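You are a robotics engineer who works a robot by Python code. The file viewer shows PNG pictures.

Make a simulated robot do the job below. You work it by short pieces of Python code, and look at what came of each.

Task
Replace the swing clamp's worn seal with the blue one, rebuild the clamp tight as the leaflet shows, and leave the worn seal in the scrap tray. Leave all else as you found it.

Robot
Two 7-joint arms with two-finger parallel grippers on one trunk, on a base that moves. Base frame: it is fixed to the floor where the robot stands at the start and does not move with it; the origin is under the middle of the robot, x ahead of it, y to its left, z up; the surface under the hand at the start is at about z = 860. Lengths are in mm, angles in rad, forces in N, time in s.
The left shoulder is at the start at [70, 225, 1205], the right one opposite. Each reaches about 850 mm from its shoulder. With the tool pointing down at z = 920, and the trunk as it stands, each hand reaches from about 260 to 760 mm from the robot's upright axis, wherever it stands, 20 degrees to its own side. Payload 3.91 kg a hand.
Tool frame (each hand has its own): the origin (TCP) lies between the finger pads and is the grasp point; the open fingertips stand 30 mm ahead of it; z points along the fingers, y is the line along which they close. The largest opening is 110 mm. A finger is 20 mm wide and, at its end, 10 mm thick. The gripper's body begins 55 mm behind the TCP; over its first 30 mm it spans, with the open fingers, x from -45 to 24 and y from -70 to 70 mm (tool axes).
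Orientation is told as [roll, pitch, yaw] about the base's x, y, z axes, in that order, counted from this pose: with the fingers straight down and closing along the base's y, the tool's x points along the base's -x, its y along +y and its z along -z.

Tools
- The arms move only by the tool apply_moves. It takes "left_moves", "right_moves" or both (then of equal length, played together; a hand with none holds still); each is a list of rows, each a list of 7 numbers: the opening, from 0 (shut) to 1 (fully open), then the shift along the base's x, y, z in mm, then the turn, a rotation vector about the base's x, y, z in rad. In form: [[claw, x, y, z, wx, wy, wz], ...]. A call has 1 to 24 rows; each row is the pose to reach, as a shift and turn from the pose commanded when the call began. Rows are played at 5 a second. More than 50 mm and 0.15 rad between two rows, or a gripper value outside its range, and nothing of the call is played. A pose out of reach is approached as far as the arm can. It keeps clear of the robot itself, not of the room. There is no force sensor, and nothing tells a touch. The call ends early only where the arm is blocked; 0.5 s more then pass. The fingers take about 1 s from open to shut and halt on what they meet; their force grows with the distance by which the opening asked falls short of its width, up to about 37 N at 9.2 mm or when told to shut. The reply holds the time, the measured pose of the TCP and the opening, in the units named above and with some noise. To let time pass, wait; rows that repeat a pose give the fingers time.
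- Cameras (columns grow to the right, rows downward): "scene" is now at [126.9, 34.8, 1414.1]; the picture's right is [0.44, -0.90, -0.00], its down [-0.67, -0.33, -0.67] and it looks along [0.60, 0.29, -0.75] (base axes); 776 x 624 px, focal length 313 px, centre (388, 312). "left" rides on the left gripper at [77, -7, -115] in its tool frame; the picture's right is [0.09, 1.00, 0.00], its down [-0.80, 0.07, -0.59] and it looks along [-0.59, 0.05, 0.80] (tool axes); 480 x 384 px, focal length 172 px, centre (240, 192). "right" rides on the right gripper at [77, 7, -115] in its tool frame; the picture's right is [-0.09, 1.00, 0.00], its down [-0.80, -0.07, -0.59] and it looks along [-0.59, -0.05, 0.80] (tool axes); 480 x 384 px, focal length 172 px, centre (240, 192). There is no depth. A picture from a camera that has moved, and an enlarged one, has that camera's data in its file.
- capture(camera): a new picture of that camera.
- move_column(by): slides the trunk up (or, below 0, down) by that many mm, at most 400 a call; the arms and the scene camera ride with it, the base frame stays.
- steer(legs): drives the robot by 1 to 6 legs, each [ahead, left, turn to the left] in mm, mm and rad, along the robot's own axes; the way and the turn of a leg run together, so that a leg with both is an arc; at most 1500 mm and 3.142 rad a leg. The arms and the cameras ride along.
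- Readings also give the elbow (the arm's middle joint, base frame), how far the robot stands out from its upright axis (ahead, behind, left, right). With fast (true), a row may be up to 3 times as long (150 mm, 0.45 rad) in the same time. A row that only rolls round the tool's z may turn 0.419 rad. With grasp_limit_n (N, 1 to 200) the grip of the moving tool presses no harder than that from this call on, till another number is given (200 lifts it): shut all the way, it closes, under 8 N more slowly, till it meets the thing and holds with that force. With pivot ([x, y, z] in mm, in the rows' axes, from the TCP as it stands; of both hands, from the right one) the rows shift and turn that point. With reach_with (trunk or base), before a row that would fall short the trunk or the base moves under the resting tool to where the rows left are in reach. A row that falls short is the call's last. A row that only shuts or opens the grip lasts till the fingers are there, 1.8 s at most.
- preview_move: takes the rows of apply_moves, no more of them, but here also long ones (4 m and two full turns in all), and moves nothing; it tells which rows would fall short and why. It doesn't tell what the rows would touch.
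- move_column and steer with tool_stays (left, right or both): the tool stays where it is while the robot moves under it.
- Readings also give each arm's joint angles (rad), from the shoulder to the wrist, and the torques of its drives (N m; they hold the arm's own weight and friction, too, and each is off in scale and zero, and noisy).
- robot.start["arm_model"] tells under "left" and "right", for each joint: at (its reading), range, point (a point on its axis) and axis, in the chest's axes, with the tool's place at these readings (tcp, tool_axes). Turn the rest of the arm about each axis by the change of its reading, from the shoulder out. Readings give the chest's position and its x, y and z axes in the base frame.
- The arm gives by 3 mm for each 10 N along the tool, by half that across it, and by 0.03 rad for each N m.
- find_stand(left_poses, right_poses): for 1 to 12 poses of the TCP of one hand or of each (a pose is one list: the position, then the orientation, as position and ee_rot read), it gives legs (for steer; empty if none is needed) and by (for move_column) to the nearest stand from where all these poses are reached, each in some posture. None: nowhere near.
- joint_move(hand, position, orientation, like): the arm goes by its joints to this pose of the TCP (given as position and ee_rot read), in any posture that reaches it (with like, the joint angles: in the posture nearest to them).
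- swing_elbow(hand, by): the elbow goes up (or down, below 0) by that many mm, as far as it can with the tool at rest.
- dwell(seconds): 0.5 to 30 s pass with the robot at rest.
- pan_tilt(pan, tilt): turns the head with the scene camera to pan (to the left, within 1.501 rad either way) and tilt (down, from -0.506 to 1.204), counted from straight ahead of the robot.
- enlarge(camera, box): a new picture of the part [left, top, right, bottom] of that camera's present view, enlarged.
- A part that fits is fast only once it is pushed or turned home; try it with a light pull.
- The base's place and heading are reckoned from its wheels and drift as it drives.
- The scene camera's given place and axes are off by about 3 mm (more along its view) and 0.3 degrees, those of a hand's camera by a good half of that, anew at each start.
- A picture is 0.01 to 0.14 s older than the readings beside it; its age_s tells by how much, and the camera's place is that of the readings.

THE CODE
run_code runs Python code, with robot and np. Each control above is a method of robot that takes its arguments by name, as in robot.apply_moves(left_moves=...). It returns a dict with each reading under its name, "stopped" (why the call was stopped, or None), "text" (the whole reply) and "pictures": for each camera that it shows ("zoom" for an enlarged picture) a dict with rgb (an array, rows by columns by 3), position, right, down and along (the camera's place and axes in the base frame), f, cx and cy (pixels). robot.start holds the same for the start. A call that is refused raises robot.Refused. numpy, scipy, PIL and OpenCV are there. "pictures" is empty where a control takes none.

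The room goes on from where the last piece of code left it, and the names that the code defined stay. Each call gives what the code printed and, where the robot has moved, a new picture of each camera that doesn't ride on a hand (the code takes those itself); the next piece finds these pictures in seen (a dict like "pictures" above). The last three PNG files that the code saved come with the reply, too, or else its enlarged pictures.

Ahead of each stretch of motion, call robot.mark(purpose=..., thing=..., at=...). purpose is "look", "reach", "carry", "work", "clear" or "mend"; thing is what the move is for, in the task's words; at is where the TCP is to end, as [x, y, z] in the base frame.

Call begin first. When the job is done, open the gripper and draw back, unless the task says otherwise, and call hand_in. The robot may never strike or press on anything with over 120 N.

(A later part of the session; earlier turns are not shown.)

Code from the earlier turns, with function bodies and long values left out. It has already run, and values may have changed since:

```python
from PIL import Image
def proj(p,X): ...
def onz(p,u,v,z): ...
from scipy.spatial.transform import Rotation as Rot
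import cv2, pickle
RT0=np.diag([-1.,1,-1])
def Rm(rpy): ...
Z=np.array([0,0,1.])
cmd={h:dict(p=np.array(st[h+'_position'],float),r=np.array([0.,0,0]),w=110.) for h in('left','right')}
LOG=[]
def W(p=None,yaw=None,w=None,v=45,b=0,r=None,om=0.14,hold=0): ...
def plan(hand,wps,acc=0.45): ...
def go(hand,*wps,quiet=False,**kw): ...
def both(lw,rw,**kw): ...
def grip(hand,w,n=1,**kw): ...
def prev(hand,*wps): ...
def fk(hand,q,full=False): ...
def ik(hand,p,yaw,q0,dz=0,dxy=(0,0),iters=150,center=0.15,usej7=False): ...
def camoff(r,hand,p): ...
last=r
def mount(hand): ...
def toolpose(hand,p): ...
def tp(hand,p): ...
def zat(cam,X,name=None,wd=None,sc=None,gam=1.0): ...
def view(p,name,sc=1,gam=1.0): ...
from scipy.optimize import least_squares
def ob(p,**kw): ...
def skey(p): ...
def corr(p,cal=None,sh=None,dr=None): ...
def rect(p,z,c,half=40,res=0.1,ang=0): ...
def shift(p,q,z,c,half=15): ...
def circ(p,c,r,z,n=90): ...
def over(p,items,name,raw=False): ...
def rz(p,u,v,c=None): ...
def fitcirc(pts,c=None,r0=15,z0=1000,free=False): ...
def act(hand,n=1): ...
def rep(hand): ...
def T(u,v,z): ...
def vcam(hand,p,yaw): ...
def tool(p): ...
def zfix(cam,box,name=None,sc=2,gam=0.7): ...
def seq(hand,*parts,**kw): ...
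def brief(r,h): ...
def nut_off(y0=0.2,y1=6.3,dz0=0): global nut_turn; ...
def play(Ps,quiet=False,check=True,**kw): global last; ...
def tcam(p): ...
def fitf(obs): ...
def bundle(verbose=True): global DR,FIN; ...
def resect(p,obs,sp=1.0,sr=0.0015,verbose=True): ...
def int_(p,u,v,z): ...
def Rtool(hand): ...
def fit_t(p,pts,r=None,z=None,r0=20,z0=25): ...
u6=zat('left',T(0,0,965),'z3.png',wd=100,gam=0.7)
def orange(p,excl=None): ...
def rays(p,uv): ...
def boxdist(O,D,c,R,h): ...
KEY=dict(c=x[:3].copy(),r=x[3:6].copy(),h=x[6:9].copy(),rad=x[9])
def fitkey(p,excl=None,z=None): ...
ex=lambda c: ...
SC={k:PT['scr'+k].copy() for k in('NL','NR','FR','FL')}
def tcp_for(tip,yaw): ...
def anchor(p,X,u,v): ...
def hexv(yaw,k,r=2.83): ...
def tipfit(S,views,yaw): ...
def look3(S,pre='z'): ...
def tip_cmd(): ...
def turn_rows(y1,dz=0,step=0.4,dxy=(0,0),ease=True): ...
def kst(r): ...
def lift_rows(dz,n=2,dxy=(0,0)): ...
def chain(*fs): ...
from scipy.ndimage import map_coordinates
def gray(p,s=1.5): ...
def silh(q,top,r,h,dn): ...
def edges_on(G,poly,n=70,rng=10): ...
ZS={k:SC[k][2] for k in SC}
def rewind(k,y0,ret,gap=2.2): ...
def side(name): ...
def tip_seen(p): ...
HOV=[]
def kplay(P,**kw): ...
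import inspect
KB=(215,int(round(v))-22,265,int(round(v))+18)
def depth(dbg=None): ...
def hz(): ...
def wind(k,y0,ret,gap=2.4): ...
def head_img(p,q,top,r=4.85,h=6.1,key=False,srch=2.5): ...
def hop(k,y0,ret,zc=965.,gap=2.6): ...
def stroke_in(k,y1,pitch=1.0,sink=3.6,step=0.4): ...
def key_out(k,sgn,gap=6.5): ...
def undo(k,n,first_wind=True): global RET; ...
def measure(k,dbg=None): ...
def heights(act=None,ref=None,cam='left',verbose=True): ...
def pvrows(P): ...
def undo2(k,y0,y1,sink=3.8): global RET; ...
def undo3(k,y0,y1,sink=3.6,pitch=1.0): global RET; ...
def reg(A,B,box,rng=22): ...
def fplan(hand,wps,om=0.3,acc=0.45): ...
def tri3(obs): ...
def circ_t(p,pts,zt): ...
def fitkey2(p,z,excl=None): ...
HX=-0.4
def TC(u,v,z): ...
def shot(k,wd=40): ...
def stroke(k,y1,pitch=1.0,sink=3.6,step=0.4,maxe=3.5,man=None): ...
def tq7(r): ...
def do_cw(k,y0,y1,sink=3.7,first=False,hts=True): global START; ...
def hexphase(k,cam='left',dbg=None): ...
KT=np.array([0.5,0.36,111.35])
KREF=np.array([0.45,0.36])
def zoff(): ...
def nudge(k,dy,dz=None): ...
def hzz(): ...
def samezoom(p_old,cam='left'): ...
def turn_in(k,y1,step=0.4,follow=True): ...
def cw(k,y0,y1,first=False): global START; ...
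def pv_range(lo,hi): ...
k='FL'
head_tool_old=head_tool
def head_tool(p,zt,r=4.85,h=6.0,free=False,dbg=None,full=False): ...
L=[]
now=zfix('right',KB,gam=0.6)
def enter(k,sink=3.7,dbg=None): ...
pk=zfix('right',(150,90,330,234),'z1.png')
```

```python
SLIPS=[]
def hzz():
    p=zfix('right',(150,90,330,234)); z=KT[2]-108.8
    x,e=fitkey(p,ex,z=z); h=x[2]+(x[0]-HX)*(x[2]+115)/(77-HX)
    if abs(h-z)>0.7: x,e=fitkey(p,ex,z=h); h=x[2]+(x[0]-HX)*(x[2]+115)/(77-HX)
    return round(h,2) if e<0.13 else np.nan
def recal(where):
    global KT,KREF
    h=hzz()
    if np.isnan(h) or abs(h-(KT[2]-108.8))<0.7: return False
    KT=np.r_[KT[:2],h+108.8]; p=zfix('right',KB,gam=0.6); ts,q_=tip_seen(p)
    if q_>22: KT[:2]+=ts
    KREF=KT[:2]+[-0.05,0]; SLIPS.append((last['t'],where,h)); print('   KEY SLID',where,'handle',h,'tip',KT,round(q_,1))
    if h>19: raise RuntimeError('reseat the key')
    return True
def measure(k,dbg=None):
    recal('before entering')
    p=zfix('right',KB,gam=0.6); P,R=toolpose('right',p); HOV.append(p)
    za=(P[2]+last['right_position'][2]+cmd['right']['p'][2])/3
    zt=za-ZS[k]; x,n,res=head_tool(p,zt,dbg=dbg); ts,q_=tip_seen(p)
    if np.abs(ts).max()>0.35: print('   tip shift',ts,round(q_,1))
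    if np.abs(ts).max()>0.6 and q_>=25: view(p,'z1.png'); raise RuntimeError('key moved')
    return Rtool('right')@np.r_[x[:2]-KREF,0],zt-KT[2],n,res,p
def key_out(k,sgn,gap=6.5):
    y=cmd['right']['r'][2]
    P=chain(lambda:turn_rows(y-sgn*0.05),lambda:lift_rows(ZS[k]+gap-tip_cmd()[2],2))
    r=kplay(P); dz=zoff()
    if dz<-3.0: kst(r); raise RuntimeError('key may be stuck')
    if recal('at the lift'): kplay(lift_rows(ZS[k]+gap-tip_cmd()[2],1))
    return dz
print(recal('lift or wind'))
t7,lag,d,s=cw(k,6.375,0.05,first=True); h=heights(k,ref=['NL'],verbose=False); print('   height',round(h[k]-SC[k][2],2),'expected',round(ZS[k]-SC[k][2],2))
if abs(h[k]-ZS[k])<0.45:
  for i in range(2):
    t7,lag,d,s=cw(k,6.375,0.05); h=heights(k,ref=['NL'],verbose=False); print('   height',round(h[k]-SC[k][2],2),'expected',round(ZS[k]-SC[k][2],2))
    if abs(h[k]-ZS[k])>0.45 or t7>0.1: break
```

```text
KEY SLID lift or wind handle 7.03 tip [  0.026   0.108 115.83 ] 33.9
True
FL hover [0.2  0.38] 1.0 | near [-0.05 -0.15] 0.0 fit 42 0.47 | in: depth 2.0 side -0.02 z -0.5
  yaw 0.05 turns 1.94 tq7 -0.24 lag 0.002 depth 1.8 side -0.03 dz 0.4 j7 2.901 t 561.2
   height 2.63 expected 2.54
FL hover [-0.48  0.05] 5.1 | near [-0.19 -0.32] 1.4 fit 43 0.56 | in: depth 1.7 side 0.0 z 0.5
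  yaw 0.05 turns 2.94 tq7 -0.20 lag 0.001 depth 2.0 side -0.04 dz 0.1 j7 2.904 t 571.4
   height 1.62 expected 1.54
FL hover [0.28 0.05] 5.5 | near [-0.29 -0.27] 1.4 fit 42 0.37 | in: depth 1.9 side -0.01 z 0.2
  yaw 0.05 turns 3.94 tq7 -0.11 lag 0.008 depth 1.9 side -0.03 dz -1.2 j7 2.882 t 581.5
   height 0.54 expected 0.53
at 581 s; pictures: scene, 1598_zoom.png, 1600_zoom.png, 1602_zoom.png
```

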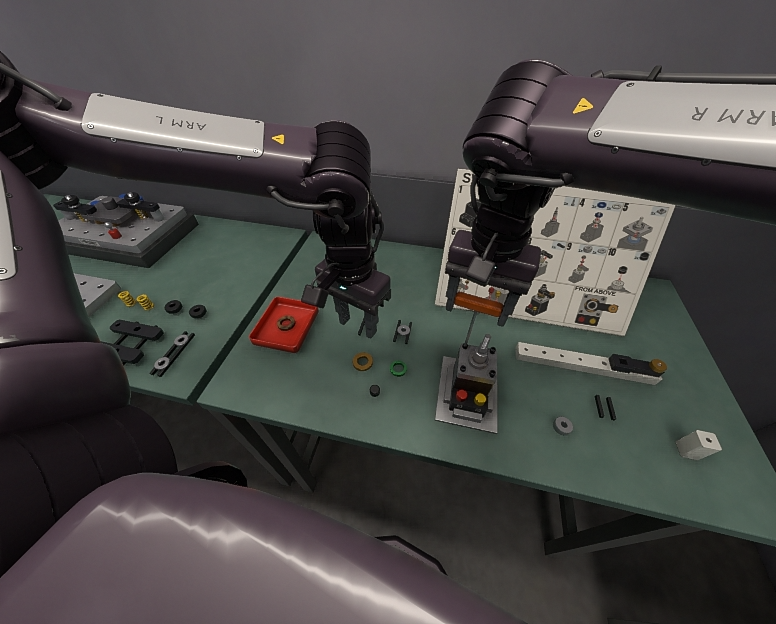

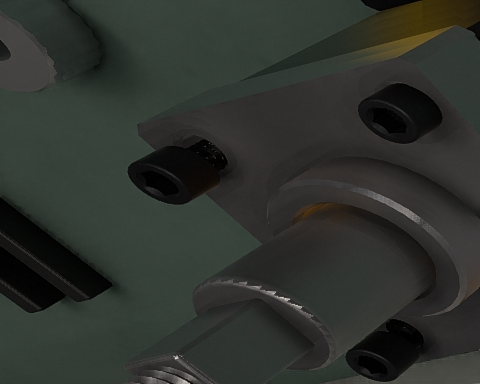

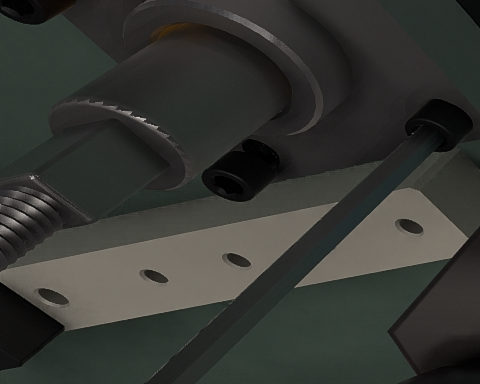

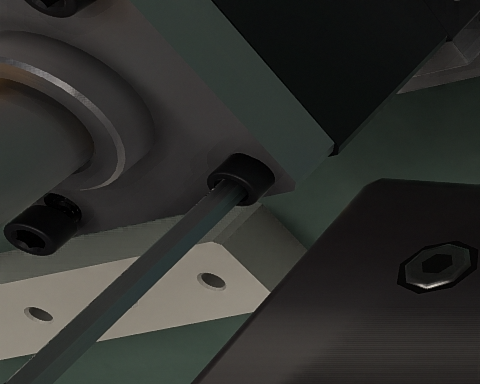

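```python
ZS[k]=SC[k][2]+0.3
t7,lag,d,s=cw(k,6.375,4.6)
for i in range(3):
    if t7>0.17: break
    t7,lag,d,s=turn_in(k,cmd['right']['r'][2]-min(1.0,max(0.4,(0.22-t7)/0.16)),step=0.3)
h=heights(k,ref=['NL'])
now=samezoom(u6); Image.fromarray(now['rgb']).save('z1.png')
```

```text
FL hover [ 0.97 -0.29] 5.7 | near [-0.13 -0.37] 1.2 fit 42 0.48 | in: depth 1.8 side -0.01 z 0.6
  yaw 4.60 turns 4.22 tq7 0.04 lag 0.006 depth 2.0 side -0.06 dz 0.4 j7 -1.522 t 589.2
  yaw 3.60 turns 4.37 tq7 -0.21 lag 0.001 depth 6.8 side 0.54 dz 0.5 j7 -0.634 t 591.1
  yaw 2.60 turns 4.52 tq7 -0.23 lag 0.002 depth 3.3 side 0.48 dz 0.4 j7 0.387 t 593.1
  yaw 1.60 turns 4.68 tq7 -0.30 lag 0.002 depth 4.9 side 0.02 dz 0.1 j7 1.367 t 594.5
   NL: up 0.10 (lat 0.00 fit 0.5/120)   NR: up 4.38 (lat -0.65 fit 0.4/92)   FR: up 4.83 (lat -0.77 fit 0.5/92)   FL: up 0.63 (lat -0.03 fit 0.5/97)
at 595 s; pictures: scene, z1.png
```

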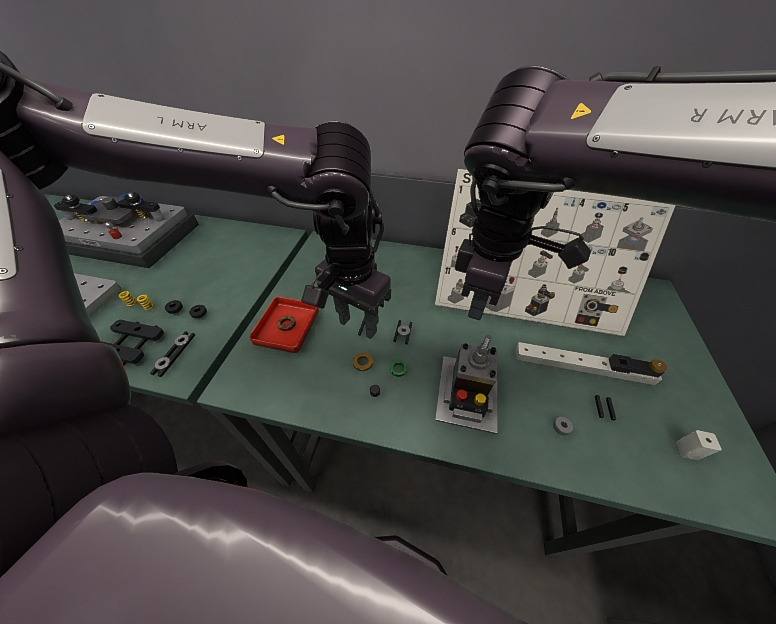

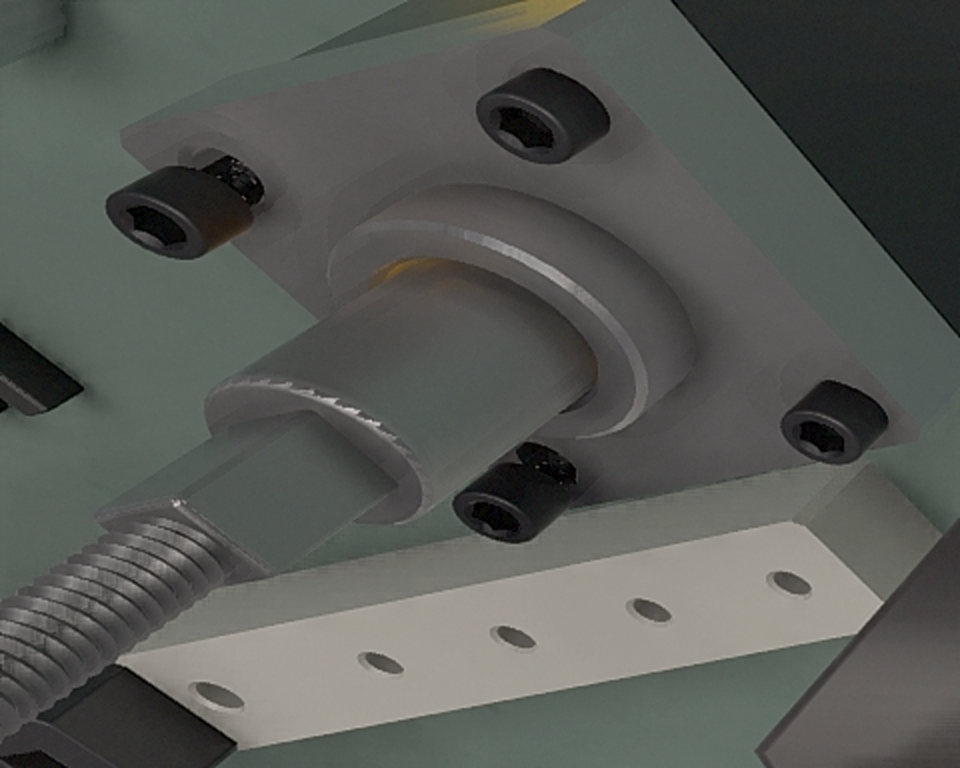

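```python
for c,r in LOG[-6:]: print(r['t'],c['right']['p'].round(1),round(c['right']['r'][2],2),(np.array(r['right_position'])-c['right']['p']).round(1),r['right_ee_rot'],r['right_gripper_width'],r['right_joint torques'])
p=robot.capture(camera='right')['pictures']['right']; view(p,'z1.png',2)
p=robot.capture(camera='left')['pictures']['left']; view(p,'z2.png',2,0.7)
ps=zfix('scene',(380,230,600,440),'z3.png',sc=1.25,gam=0.8)
```

```text
586.6 [ 584.2   45.4 1072.7] 6.38 [-0.6  0.9 -0.4] [-0.004, 0.002, 0.095] 71.3 [14.53, 5.82, 1.62, -6.52, -0.11, -0.2, -0.16]
587.6 [ 584.1   45.1 1067.6] 6.38 [-0.6  0.7  0.8] [0.0, 0.0, 0.093] 71.3 [13.22, 5.54, 1.57, -5.75, -0.15, -0.08, -0.23]
589.2 [ 583.6   45.6 1067.5] 4.6 [-0.6 -0.3  0.4] [-0.003, -0.008, -1.677] 71.3 [15.57, 3.52, 4.88, -5.73, 0.19, -0.2, 0.04]
591.1 [ 583.5   45.8 1067.5] 3.6 [-0.5  1.1  0.5] [0.002, -0.004, -2.682] 12.7 [15.41, 2.86, 5.75, -4.6, -0.16, -0.12, -0.21]
593.1 [ 583.6   45.9 1067.5] 2.6 [0.5 1.7 0.4] [0.002, -0.002, 2.602] 0.0 [16.8, 3.72, 5.98, -4.81, -0.21, -0.28, -0.23]
594.5 [ 583.6   45.9 1067.5] 1.6 [-2.1  2.1  0.1] [0.001, 0.001, 1.602] 0.0 [16.22, 3.01, 5.93, -4.63, -0.15, -0.14, -0.3]
at 595 s; pictures: z1.png, z2.png, z3.png
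```

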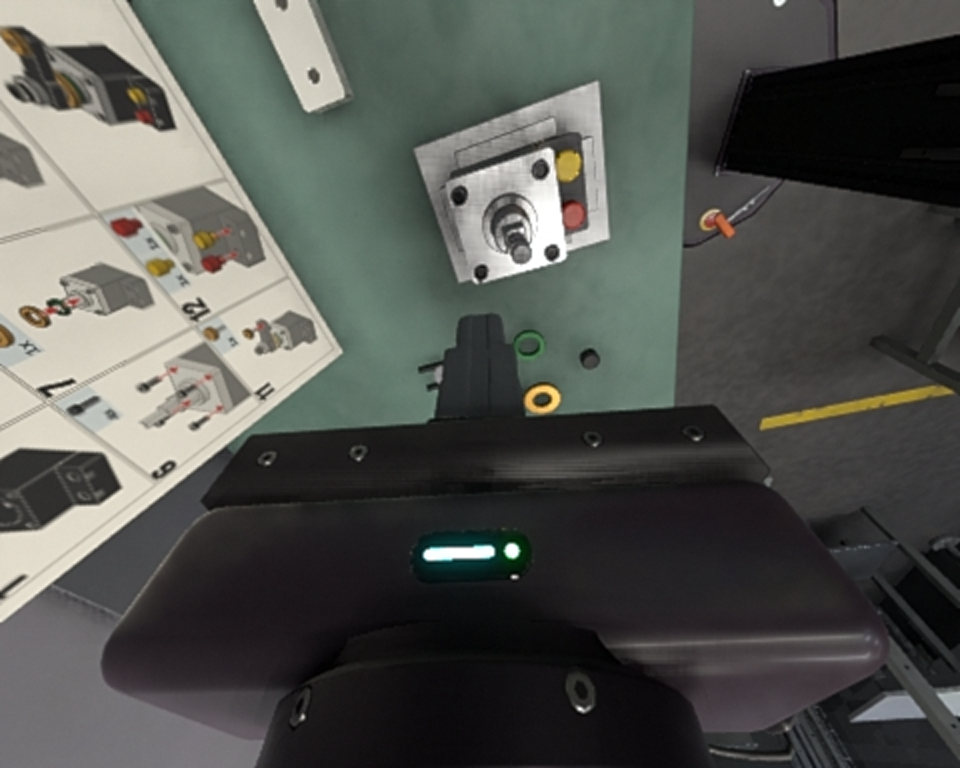

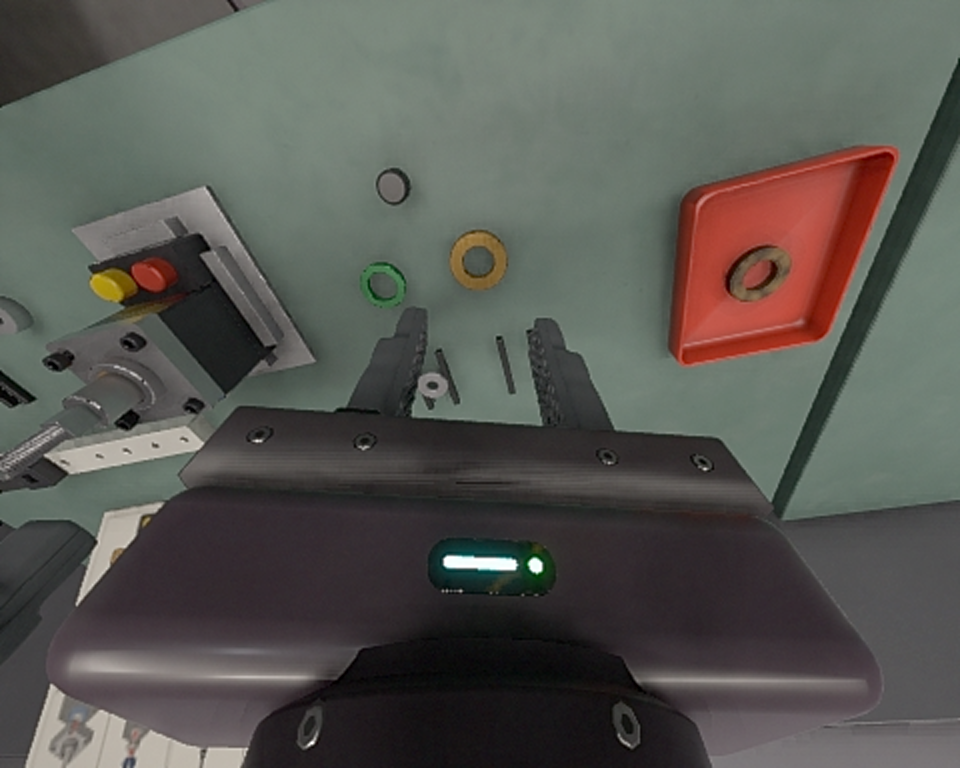

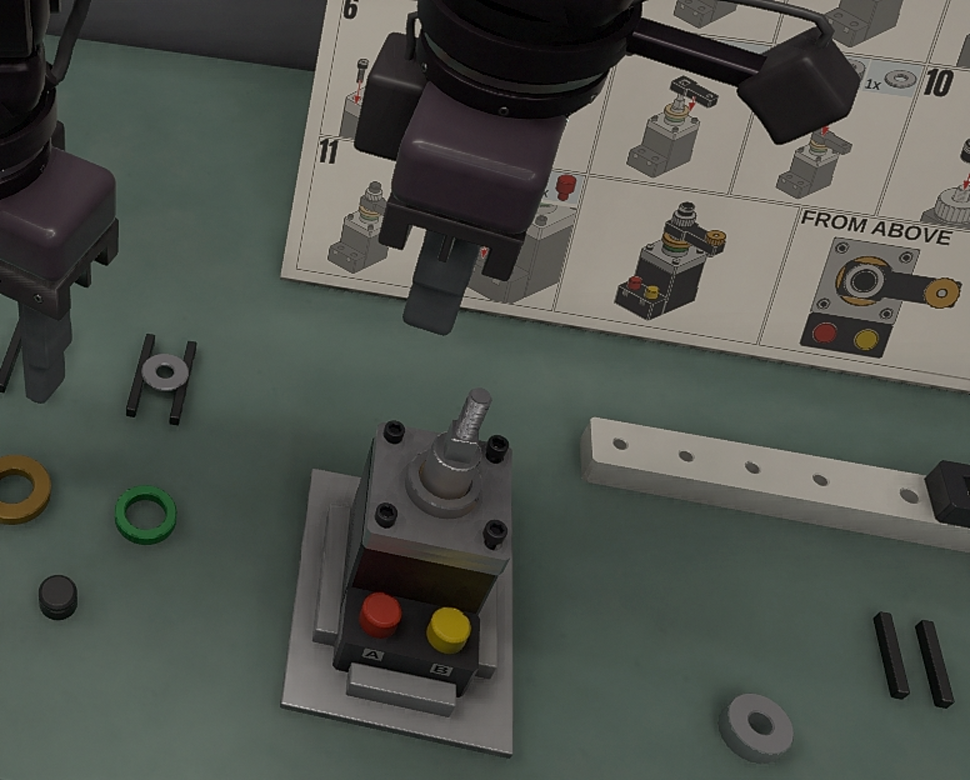

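```python
pz=zfix('right',(325,75,405,139),'z1.png',gam=0.6)
pz2=zfix('right',(300,0,480,144),'z2.png',gam=0.6)
print(last['text'])
q=corr(pz); 
for z in (0,100,200,300): print(z,onz(q,450,450,z))
```

```text
t: 594.5
left_position: [518.5, 230.4, 1005.7]
left_ee_rot: [-0.005, 0.001, -0.102]
left_gripper_width: 47.7
left_joint angles: [2.325, 0.888, -2.262, 2.08, -1.286, 0.36, 2.553]
left_joint torques: [12.05, -3.93, 6.94, -3.77, 0.0, -0.01, 0.01]
left_elbow: [320.5, 437.2, 1338.6]
right_position: [581.5, 48.0, 1067.6]
right_ee_rot: [0.001, 0.001, 1.602]
right_gripper_width: 0.0
right_joint angles: [2.187, -0.056, -1.995, 1.367, -1.255, 0.691, 1.367]
right_joint torques: [16.22, 3.01, 5.93, -4.63, -0.15, -0.14, -0.3]
right_elbow: [415.1, -203.9, 1372.2]
right joints allow a turn about the tool's z of: [1.745, -2.967]
trunk travel left (down, up): [-700.0, 240.0]
robot x, y, heading: [96.0, -11.6, -0.001]
stands out: [545.0, 265.0, 528.0, 284.0]
chest position: [101.1, -8.2, 1207.0]
chest axes: [[1.0, -0.0006, -0.0043], [0.0006, 1.0, -0.0015], [0.0043, 0.0015, 1.0]]
head pan, tilt: [0.454, 0.838]
0 [-194.788  255.406    0.   ]
100 [-129.319  231.23   100.   ]
200 [-63.851 207.053 200.   ]
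300 [  1.617 182.877 300.   ]
at 595 s; pictures: z1.png, z2.png
```

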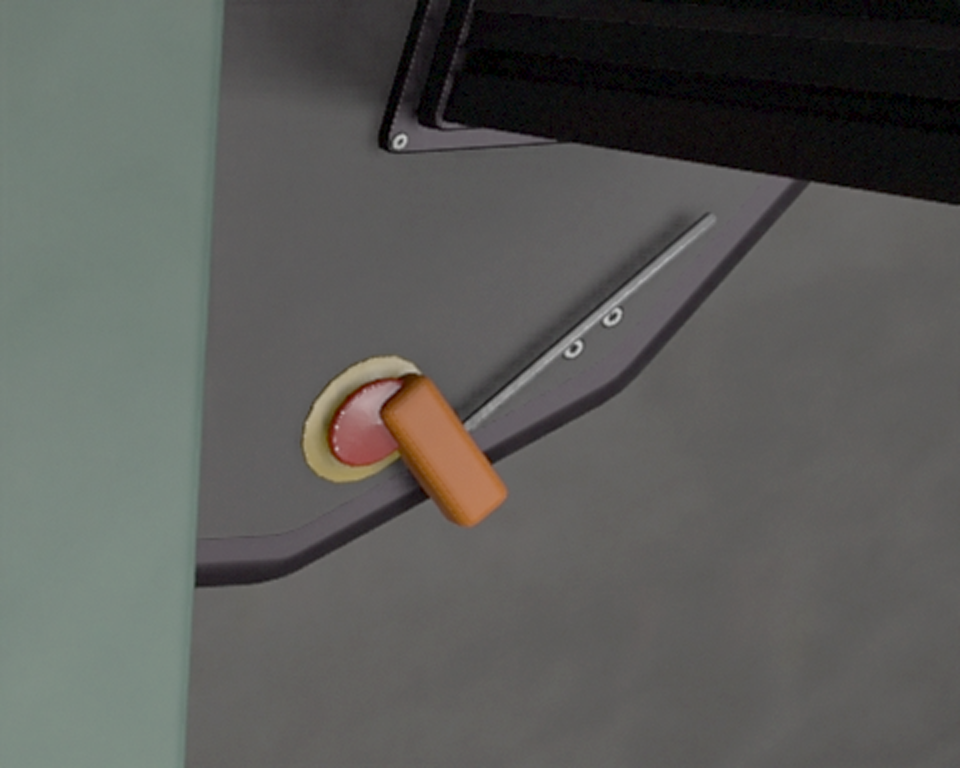

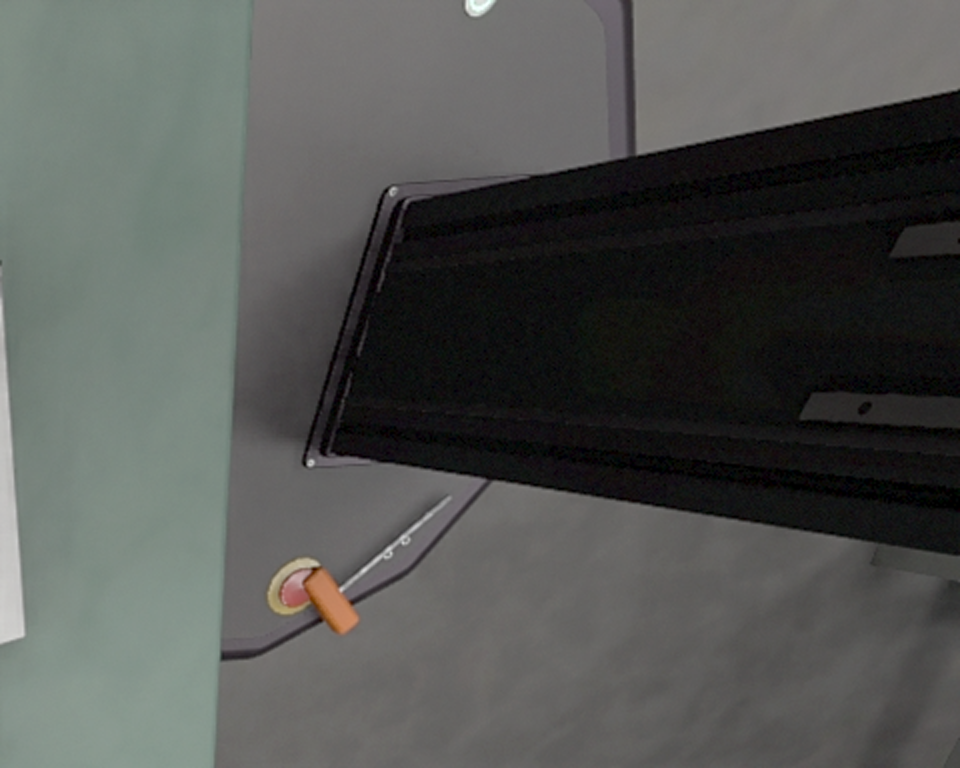

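```python
pz=zfix('right',(340,88,400,136),'z1.png',gam=0.6)
q=corr(pz,sh=np.zeros(6))
im=cv2.GaussianBlur(pz['rgb'],(0,0),1).astype(float); m=((im[...,0]>im[...,2]*1.45)&(im[...,1]>im[...,2]*1.12)&(im[...,0]>im[...,1]*1.3)).astype(np.uint8)
m=cv2.morphologyEx(m,cv2.MORPH_OPEN,np.ones((7,7),np.uint8))
cs,_=cv2.findContours(m,cv2.RETR_EXTERNAL,cv2.CHAIN_APPROX_NONE); c=max(cs,key=len)[:,0]+0.5
im2=pz['rgb'].copy(); cv2.polylines(im2,[c.astype(np.int32)],True,(0,255,0),1); Image.fromarray(im2).save('z2.png'); CK=c[::6]
p0=robot.capture(camera='scene')['pictures']['scene']; p0['cam']='scene'; view(p0,'z3.png',1.25,0.6)
print('table edge',[onz(corr(p0),u,v,860).round() for u,v in [(200,402),(400,452),(600,503),(760,545),(110,378)]])
```

```text
table edge [array([307., 461., 860.]), array([393.,  85., 860.]), array([ 461., -222.,  860.]), array([ 505., -429.,  860.]), array([264., 663., 860.])]
at 595 s; pictures: z1.png, z2.png, z3.png
```

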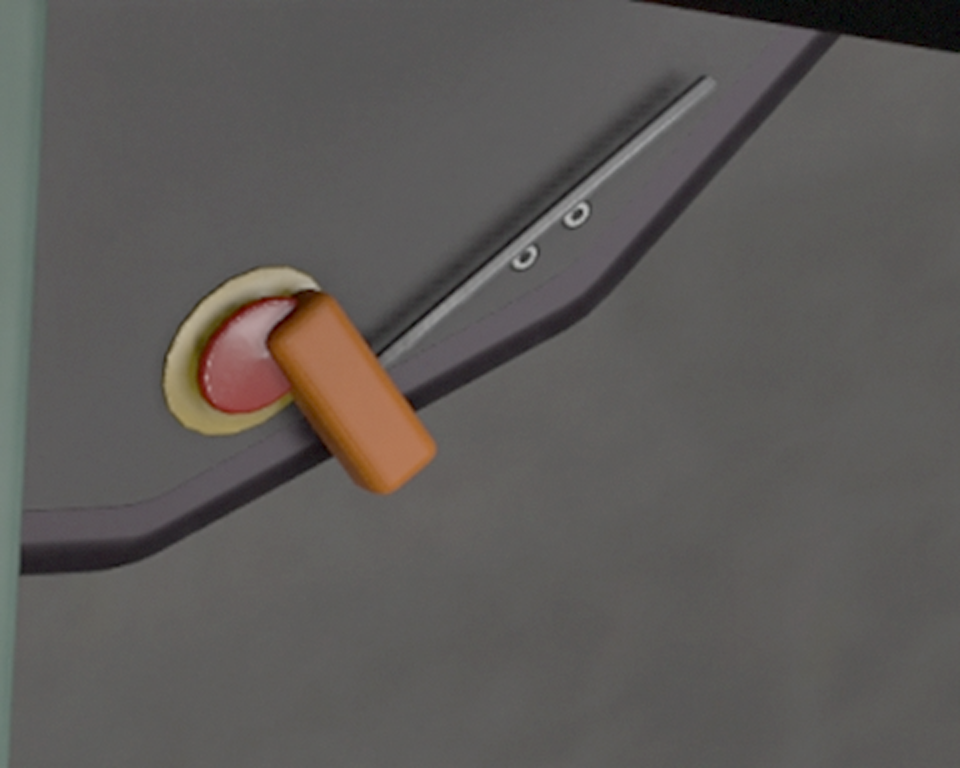

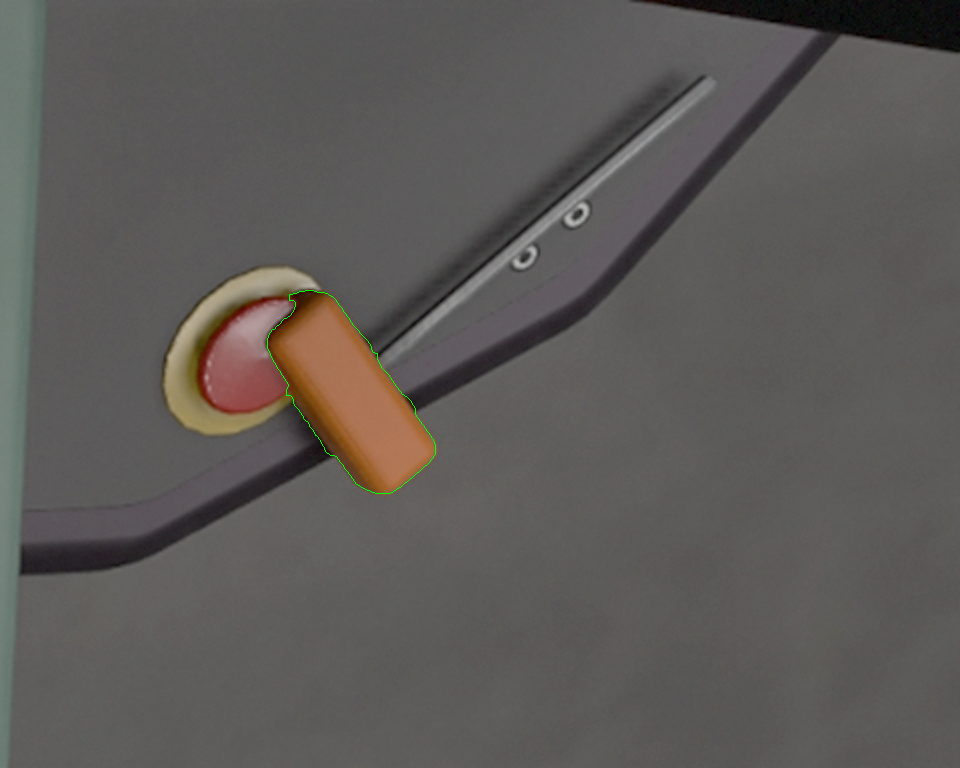

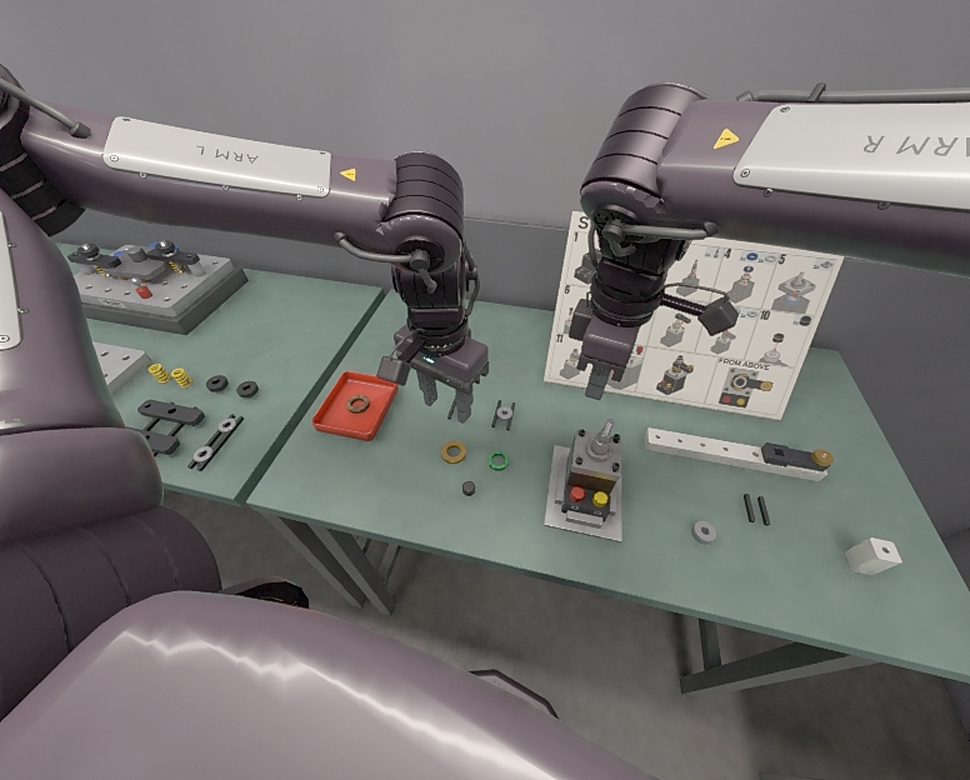

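```python
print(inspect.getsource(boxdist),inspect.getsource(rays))
CK2=CK[~((CK[:,0]<300)&(CK[:,1]<315))]
O,D=rays(q,CK2); h=KEY['h']; rad=KEY['rad']
best=[]
for pit in (-0.15,0,0.15):
  for rol in (-0.6,-0.3,0,0.3,0.6):
    c0=onz(q,352,392,240); t0=onz(q,709,81,232); zk=(t0-c0)/np.linalg.norm(t0-c0); xk=np.array([0,0,1.])-zk*zk[2]; xk/=np.linalg.norm(xk); R0=np.c_[xk,np.cross(zk,xk),zk]@Rot.from_rotvec([0,pit,rol]).as_matrix()
    def f(x):
        R=R0@Rot.from_rotvec(x[3:]).as_matrix()
        return np.r_[(boxdist(O,D,x[:3],R,h-rad)-rad)/0.4,(proj(q,x[:3]+108.8*R[:,2])-[709,81])/1.0]
    s=least_squares(f,np.r_[c0,0,0,0],loss='soft_l1',x_scale=[1,1,1,.01,.01,.01]); R=R0@Rot.from_rotvec(s.x[3:]).as_matrix(); best.append((s.cost,s.x[:3],R))
best.sort(key=lambda b:b[0])
for b in best[::3]: print(round(b[0],1),b[1],'shaft',b[2][:,2],'handle',b[2][:,1],'tip',b[1]+108.8*b[2][:,2])
for z in (200,240,280): print(z,[onz(q,u,v,z).round() for u,v in [(709,81),(588,300),(135,548),(20,555),(240,350)]])
```

```text
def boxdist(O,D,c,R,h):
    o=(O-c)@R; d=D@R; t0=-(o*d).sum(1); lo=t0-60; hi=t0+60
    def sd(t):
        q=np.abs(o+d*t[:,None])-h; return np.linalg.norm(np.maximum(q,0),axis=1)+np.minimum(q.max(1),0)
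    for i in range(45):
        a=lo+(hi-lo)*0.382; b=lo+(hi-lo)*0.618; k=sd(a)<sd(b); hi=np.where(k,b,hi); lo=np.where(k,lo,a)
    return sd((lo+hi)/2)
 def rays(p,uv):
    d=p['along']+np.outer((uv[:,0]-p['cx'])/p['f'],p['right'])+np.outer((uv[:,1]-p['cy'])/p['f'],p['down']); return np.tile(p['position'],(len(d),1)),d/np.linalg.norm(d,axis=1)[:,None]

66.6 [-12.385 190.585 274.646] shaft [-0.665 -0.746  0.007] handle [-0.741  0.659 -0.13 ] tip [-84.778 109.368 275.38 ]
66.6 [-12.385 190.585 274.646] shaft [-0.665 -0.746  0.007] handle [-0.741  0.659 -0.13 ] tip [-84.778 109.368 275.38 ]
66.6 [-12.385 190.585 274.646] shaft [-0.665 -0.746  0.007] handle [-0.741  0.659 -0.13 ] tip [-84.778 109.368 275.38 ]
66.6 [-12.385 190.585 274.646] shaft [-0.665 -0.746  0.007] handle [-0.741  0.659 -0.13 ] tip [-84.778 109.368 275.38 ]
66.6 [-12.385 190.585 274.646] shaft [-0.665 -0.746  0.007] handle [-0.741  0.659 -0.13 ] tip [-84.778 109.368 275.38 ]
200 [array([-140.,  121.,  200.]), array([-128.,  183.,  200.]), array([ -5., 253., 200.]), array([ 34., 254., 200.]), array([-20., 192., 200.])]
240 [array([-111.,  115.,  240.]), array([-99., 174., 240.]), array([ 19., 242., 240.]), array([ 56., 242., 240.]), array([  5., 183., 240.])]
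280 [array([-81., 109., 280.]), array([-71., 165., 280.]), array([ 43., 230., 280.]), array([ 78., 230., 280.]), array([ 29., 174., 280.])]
at 595 s; pictures: none, as the robot has not moved
```

```python
AM=robot.start['arm_model']; print(AM['left'])
CH=np.array(last['chest position']); CA=np.array(last['chest axes']).T
def fk(hand,qv,dz=0):
    m=AM[hand]; R=np.eye(3); t=np.zeros(3); pts=[]; axs=[]
    for i in range(7):
        p=np.array(m['point'][i]); a=np.array(m['axis'][i]); pts.append(R@p+t); axs.append(R@a)
        Ri=Rot.from_rotvec(a*(qv[i]-m['at'][i])).as_matrix(); t=t+R@(p-Ri@p); R=R@Ri
    P=R@np.array(m['tcp'])+t; Rt=R@np.array(m['tool_axes']).T
    W_=lambda X:CA@X+CH+[0,0,dz]
    return W_(P),CA@Rt,[W_(p) for p in pts]
for hd in ('left','right'):
    P_,R_,pts=fk(hd,last[hd+'_joint angles']); print(P_,last[hd+'_position'],Rot.from_matrix(R_@RT0).as_euler('xyz'),pts[3],last[hd+'_elbow'])
KC=np.array([-12.4,190.6,274.6]); KS=np.array([-0.665,-0.746,0]); KH=np.array([-0.746,0.665,0])
yawA=np.arctan2(KH[1],KH[0]); print('yaw with closing along shaft',yawA,yawA-np.pi)
for yw in (yawA,yawA-np.pi,yawA-np.pi/2,yawA+np.pi/2):
    print(round(yw,2),robot.find_stand(left_poses=[[*(KC+22*KH+[0,0,22]).tolist(),0,0,float((yw+np.pi)%(2*np.pi)-np.pi)]])['text'])
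```

```text
{'at': [2.3541, 0.46932, -2.39389, 1.22749, -1.46154, 0.76603, 2.08026], 'range': [[-1.15192, 2.96706], [-0.40143, 2.56563], [-2.56563, 2.56563], [0.03491, 2.51327], [-1.46608, 1.46608], [-2.00713, 2.00713], [-3.00197, 3.00197]], 'point': [[64.8, 154.9, 0.5], [64.8, 224.9, 0.5], [121.4, 265.6, 57.4], [268.3, 348.4, 184.2], [533.2, 241.6, 178.4], [559.1, 287.0, 124.5], [559.7, 286.9, 69.5]], 'axis': [[0.0, -1.0, -0.0001], [-0.7087, -0.0001, 0.7055], [-0.6292, -0.4523, -0.6321], [0.248, 0.654, -0.7147], [-0.3445, -0.63, -0.696], [-0.873, 0.4877, -0.0093], [-0.0099, 0.0013, 0.9999]], 'slides': [False, False, False, False, False, False, False], 'tcp': [561.0, 286.7, -65.5], 'tool_axes': [[-1.0, -0.0001, -0.0099], [-0.0001, 1.0, -0.0013], [0.0099, -0.0013, -0.9999]]}
[ 514.486  230.259 1008.362] [518.5, 230.4, 1005.7] [-0.006 -0.001 -0.101] [ 321.567  439.753 1335.153] [320.5, 437.2, 1338.6]
[ 578.824   47.012 1069.365] [581.5, 48.0, 1067.6] [-0.001  0.004  1.603] [ 414.081 -198.242 1373.262] [415.1, -203.9, 1372.2]
yaw with closing along shaft 2.4135376497294487 -0.7280550038603444
2.41 legs: []
by: -300.0
-0.73 legs: []
by: -300.0
0.84 legs: []
by: -300.0
3.98 legs: []
by: -300.0
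at 595 s; pictures: scene
```

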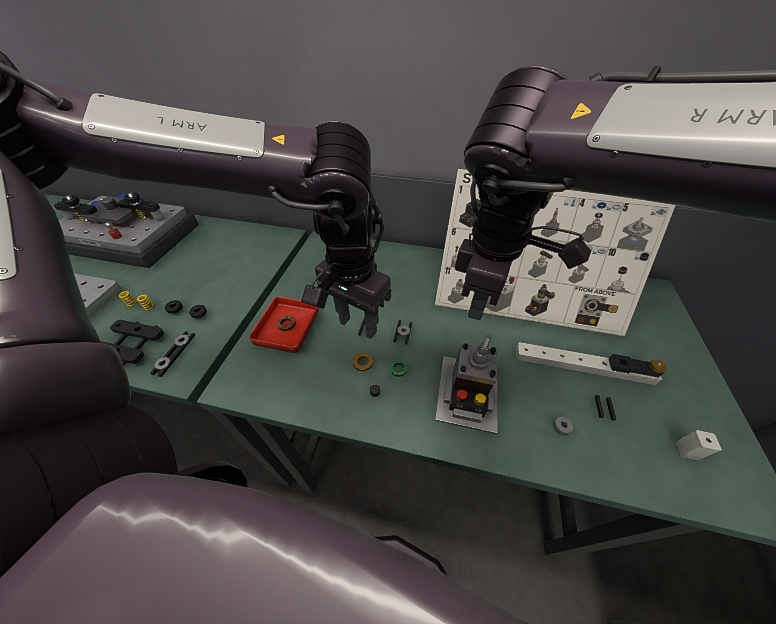

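```python
def fs(p,rpy): return robot.find_stand(left_poses=[[*map(float,p),*map(float,rpy)]])['text'].replace('\n',' ')
for z in (330,310,300,290,280,260,220):
    print(z,'shaft',fs(np.r_[(KC+30*KS)[:2],z],[0,0,0.84]),'| handle',fs(np.r_[(KC+22*KH)[:2],z],[0,0,2.41]))
def ik(hand,P,R,dz,q0,w=0.02):
    rg=np.array(AM[hand]['range'])
    def f(x):
        p,Rr,_=fk(hand,x,dz); return np.r_[(p-P)/10,Rot.from_matrix(Rr@R.T).as_rotvec()*20,w*(x-q0)]
    s=least_squares(f,np.clip(q0,rg[:,0]+1e-3,rg[:,1]-1e-3),bounds=(rg[:,0],rg[:,1])); return s.x,np.abs(s.fun[:6]).max()
for dz in (-300,-380):
  for yw in (0.84,3.98,2.41,-0.73):
    for q0 in ([-0.6,0.2,0,0.8,0,0,0],[0,0.6,-1.5,0.8,0,0,0],[0.3,0.3,-2.4,0.8,0,0,0]):
        x,e=ik('left',KC+[0,0,25],Rm([0,0,yw])@RT0,dz,np.array(q0)); print(dz,yw,x.round(2),round(e,3),fk('left',x,dz)[2][3].round())
```

```text
330 shaft legs: [] by: -200.0 | handle legs: [] by: -200.0
310 shaft legs: [] by: -300.0 | handle legs: [] by: -300.0
300 shaft legs: [] by: -300.0 | handle legs: [] by: -300.0
290 shaft legs: [[75.0, -75.0, 0.0]] by: -300.0 | handle legs: [[75.0, 0.0, 0.0]] by: -300.0
280 shaft legs: [[75.0, -75.0, 0.0]] by: -300.0 | handle legs: [[75.0, 0.0, 0.0]] by: -300.0
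260 shaft legs: [[75.0, -75.0, 0.0]] by: -300.0 | handle legs: [[0.0, -75.0, 0.0]] by: -300.0
220 shaft legs: [[75.0, -75.0, 0.0]] by: -400.0 | handle legs: [[75.0, 0.0, 0.0]] by: -400.0
-300 0.84 [-1.15  0.59 -0.68  1.74  0.47 -0.49  1.4 ] 0.0 [-61. 374. 788.]
-300 0.84 [-1.04  0.7  -0.86  1.73  0.54 -0.54  1.52] 0.0 [-34. 398. 773.]
-300 0.84 [ 0.42  0.5  -2.57  1.75 -0.01 -1.15 -3.  ] 2.462 [261. 350. 654.]
-300 3.98 [-1.05  0.69 -0.84  1.73  0.54 -0.53 -1.64] 0.0 [-37. 395. 775.]
-300 3.98 [-0.17  0.85 -2.    1.71  0.75 -0.82 -1.  ] 0.0 [122. 429. 699.]
-300 3.98 [ 0.25  0.65 -2.57  1.71  0.71 -1.   -0.56] 0.0 [211. 389. 664.]
-300 2.41 [-1.15 -0.4   0.48  1.62 -0.44 -0.51  2.05] 3.317 [-82. 108. 777.]
-300 2.41 [ 0.25  0.65 -2.57  1.71  0.71 -1.   -2.13] 0.0 [211. 389. 664.]
-300 2.41 [ 0.25  0.65 -2.57  1.71  0.71 -1.   -2.13] 0.0 [211. 389. 664.]
-300 -0.73 [-1.15  0.59 -0.68  1.74  0.47 -0.49 -0.17] 0.0 [-61. 374. 788.]
-300 -0.73 [-0.56  0.87 -1.51  1.71  0.69 -0.7   0.31] 0.0 [ 56. 432. 728.]
-300 -0.73 [-0.07  0.82 -2.13  1.71  0.75 -0.85  0.65] 0.0 [140. 424. 691.]
-380 0.84 [-1.15  0.86 -0.96  2.01  0.77 -0.6   1.44] 0.0 [-18. 434. 732.]
-380 0.84 [-0.89  0.96 -1.28  1.99  0.87 -0.68  1.56] 0.0 [ 23. 451. 704.]
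-380 0.84 [ 0.36  0.24 -2.57  1.91 -1.47 -1.54 -1.46] 1.486 [254. 278. 546.]
-380 3.98 [-1.15  0.86 -0.96  2.01  0.77 -0.6  -1.7 ] 0.0 [-18. 434. 732.]
-380 3.98 [-0.36  0.98 -1.91  1.98  1.03 -0.81 -1.37] 0.0 [ 96. 454. 657.]
-380 3.98 [ 0.16  0.77 -2.57  1.96  1.18 -1.01 -1.09] 0.0 [184. 418. 604.]
-380 2.41 [-1.15 -0.4   0.76  1.85 -1.09 -0.75  2.43] 6.758 [-85. 112. 699.]
-380 2.41 [ 0.03  0.86 -2.39  1.96  1.14 -0.94 -2.75] 0.0 [157. 434. 619.]
-380 2.41 [ 0.16  0.77 -2.57  1.96  1.18 -1.01 -2.66] 0.0 [184. 418. 604.]
-380 -0.73 [-1.15  0.86 -0.96  2.01  0.77 -0.6  -0.13] 0.0 [-18. 434. 732.]
-380 -0.73 [-0.61  0.99 -1.62  1.99  0.96 -0.75  0.1 ] 0.0 [ 62. 456. 678.]
-380 -0.73 [-0.08  0.91 -2.26  1.97  1.11 -0.9   0.33] 0.0 [138. 443. 631.]
at 595 s; pictures: scene
```

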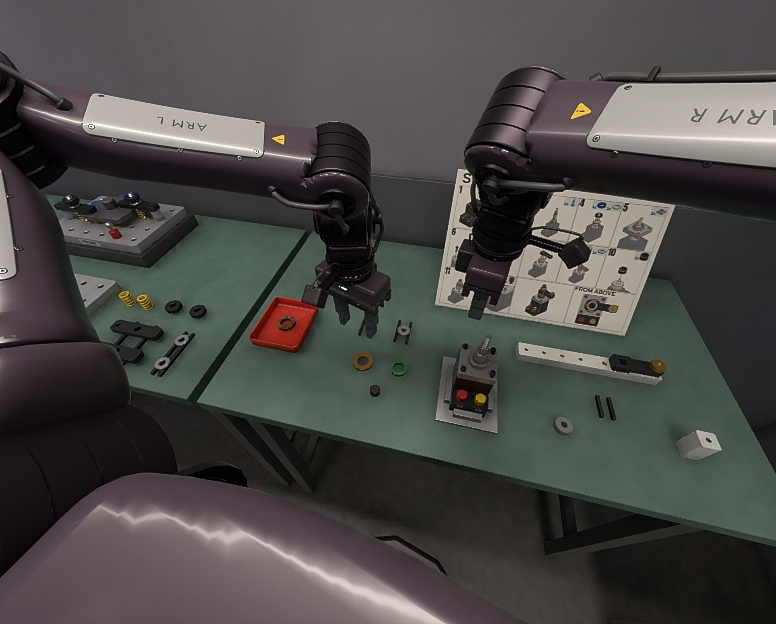

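```python
p=robot.capture(camera='right')['pictures']['right']; p['cam']='right'; qq=corr(p,sh=np.zeros(6))
print('floor things',[onz(qq,u,v,0).round() for u,v in [(436,171),(381,212),(475,196),(410,265),(345,300)]])
print('column foot',[onz(qq,300+u*180/960,v*180/960,262).round() for u,v in [(310,462),(393,191),(330,455),(405,203),(490,480)]])
zfix('right',(300,120,480,264),'z1.png',gam=0.6)
x,e=ik('right',cmd['right']['p'],Rtool('right'),-260,np.array(last['right_joint angles'])); print(x.round(2),e,fk('right',x,-260)[2][3])
HOVK=np.r_[(KC+25*KS)[:2]+[5,25],400.]
wps=[W([430,420,1040],yaw=-0.5,b=90),W([170,590,980],yaw=-1.0,b=110),W([20,440,760],yaw=-1.8,b=90),W(HOVK+[0,0,260],yaw=-2.3,w=30)]
prev('left',*wps)
q_=np.array(last['left_joint angles'])
for s in plan('left',wps)[::2]:
    q_,e=ik('left',s[:3],Rm(s[3:6])@RT0,0,q_); print(s[:3].round(),q_.round(2),round(e,2),fk('left',q_)[2][3].round())
```

```text
floor things [array([-934.,  725.,    0.]), array([-690., 1152.,    0.]), array([-1435.,  1004.,     0.]), array([-1450.,  2105.,     0.]), array([-947., 3097.,    0.])]
column foot [array([ 38.,  78., 262.]), array([ 37., -96., 262.]), array([ 22.,  74., 262.]), array([ 25., -88., 262.]), array([-124.,  101.,  262.])]
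[ 2.78 -0.29 -2.57  1.03 -0.44  1.65  1.73] 0.15509875200192544 [ 281.928 -138.016 1207.88 ]
26 rows: left hand would fall short: row 4, 5, 6, 7, 8, 9, 10, 11, 12, 13, 14, 15, 16, 17, 18, 19, 20, 21, 22, 23, 24 (row 4: joint 3, 5 at its end (1 is at the shoulder); short by 20.0 mm and 0.035 rad; another posture of the arm reaches the last pose; with reach_with the robot looks for a place from which the rows are in reach)
[ 516.  236. 1007.] [ 2.33  0.89 -2.27  2.07 -1.29  0.35  2.52] 0.0 [ 320.  441. 1334.]
[ 485.  303. 1019.] [ 2.47  1.15 -2.35  2.13 -1.46  0.32  2.18] 0.0 [ 262.  484. 1305.]
[ 444.  381. 1031.] [ 2.63  1.2  -2.57  2.07 -1.47  0.3   1.85] 3.73 [ 239.  492. 1302.]
[ 385.  447. 1029.] [ 2.49  1.33 -2.57  1.92 -1.47  0.19  1.48] 9.65 [ 230.  505. 1262.]
[ 312.  497. 1013.] [ 2.33  1.5  -2.57  1.71 -1.47  0.08  1.03] 12.68 [ 202.  515. 1217.]
[238. 544. 995.] [ 1.22  2.4  -1.3   2.11 -1.47  0.23  0.46] 0.0 [ -27.  435. 1282.]
[163. 561. 953.] [ 1.34  2.57 -1.53  2.06 -1.4   0.13 -0.  ] 0.0 [ -68.  397. 1263.]
[109. 529. 891.] [ 0.66  2.57 -1.85  2.18 -0.5   0.21 -0.13] 0.0 [  15.  397. 1394.]
[ 65. 485. 826.] [ 0.73  2.46 -2.18  2.18 -0.28  0.03 -0.48] 0.0 [   9.  420. 1364.]
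[ 27. 430. 768.] [ 0.9   2.33 -2.56  2.14 -0.06 -0.13 -0.82] 0.0 [  -1.  441. 1317.]
[  5. 355. 725.] [ 0.31  1.52 -2.57  2.09  0.77 -0.44 -0.74] 0.0 [ 158.  516. 1177.]
[-10. 274. 692.] [ 0.13  1.13 -2.49  2.01  1.   -0.72 -0.92] 0.0 [ 169.  483. 1067.]
[-22. 206. 664.] [ 0.05  0.86 -2.42  1.9   1.06 -0.91 -1.05] 0.0 [ 161.  435. 1001.]
at 595 s; pictures: scene, z1.png
```

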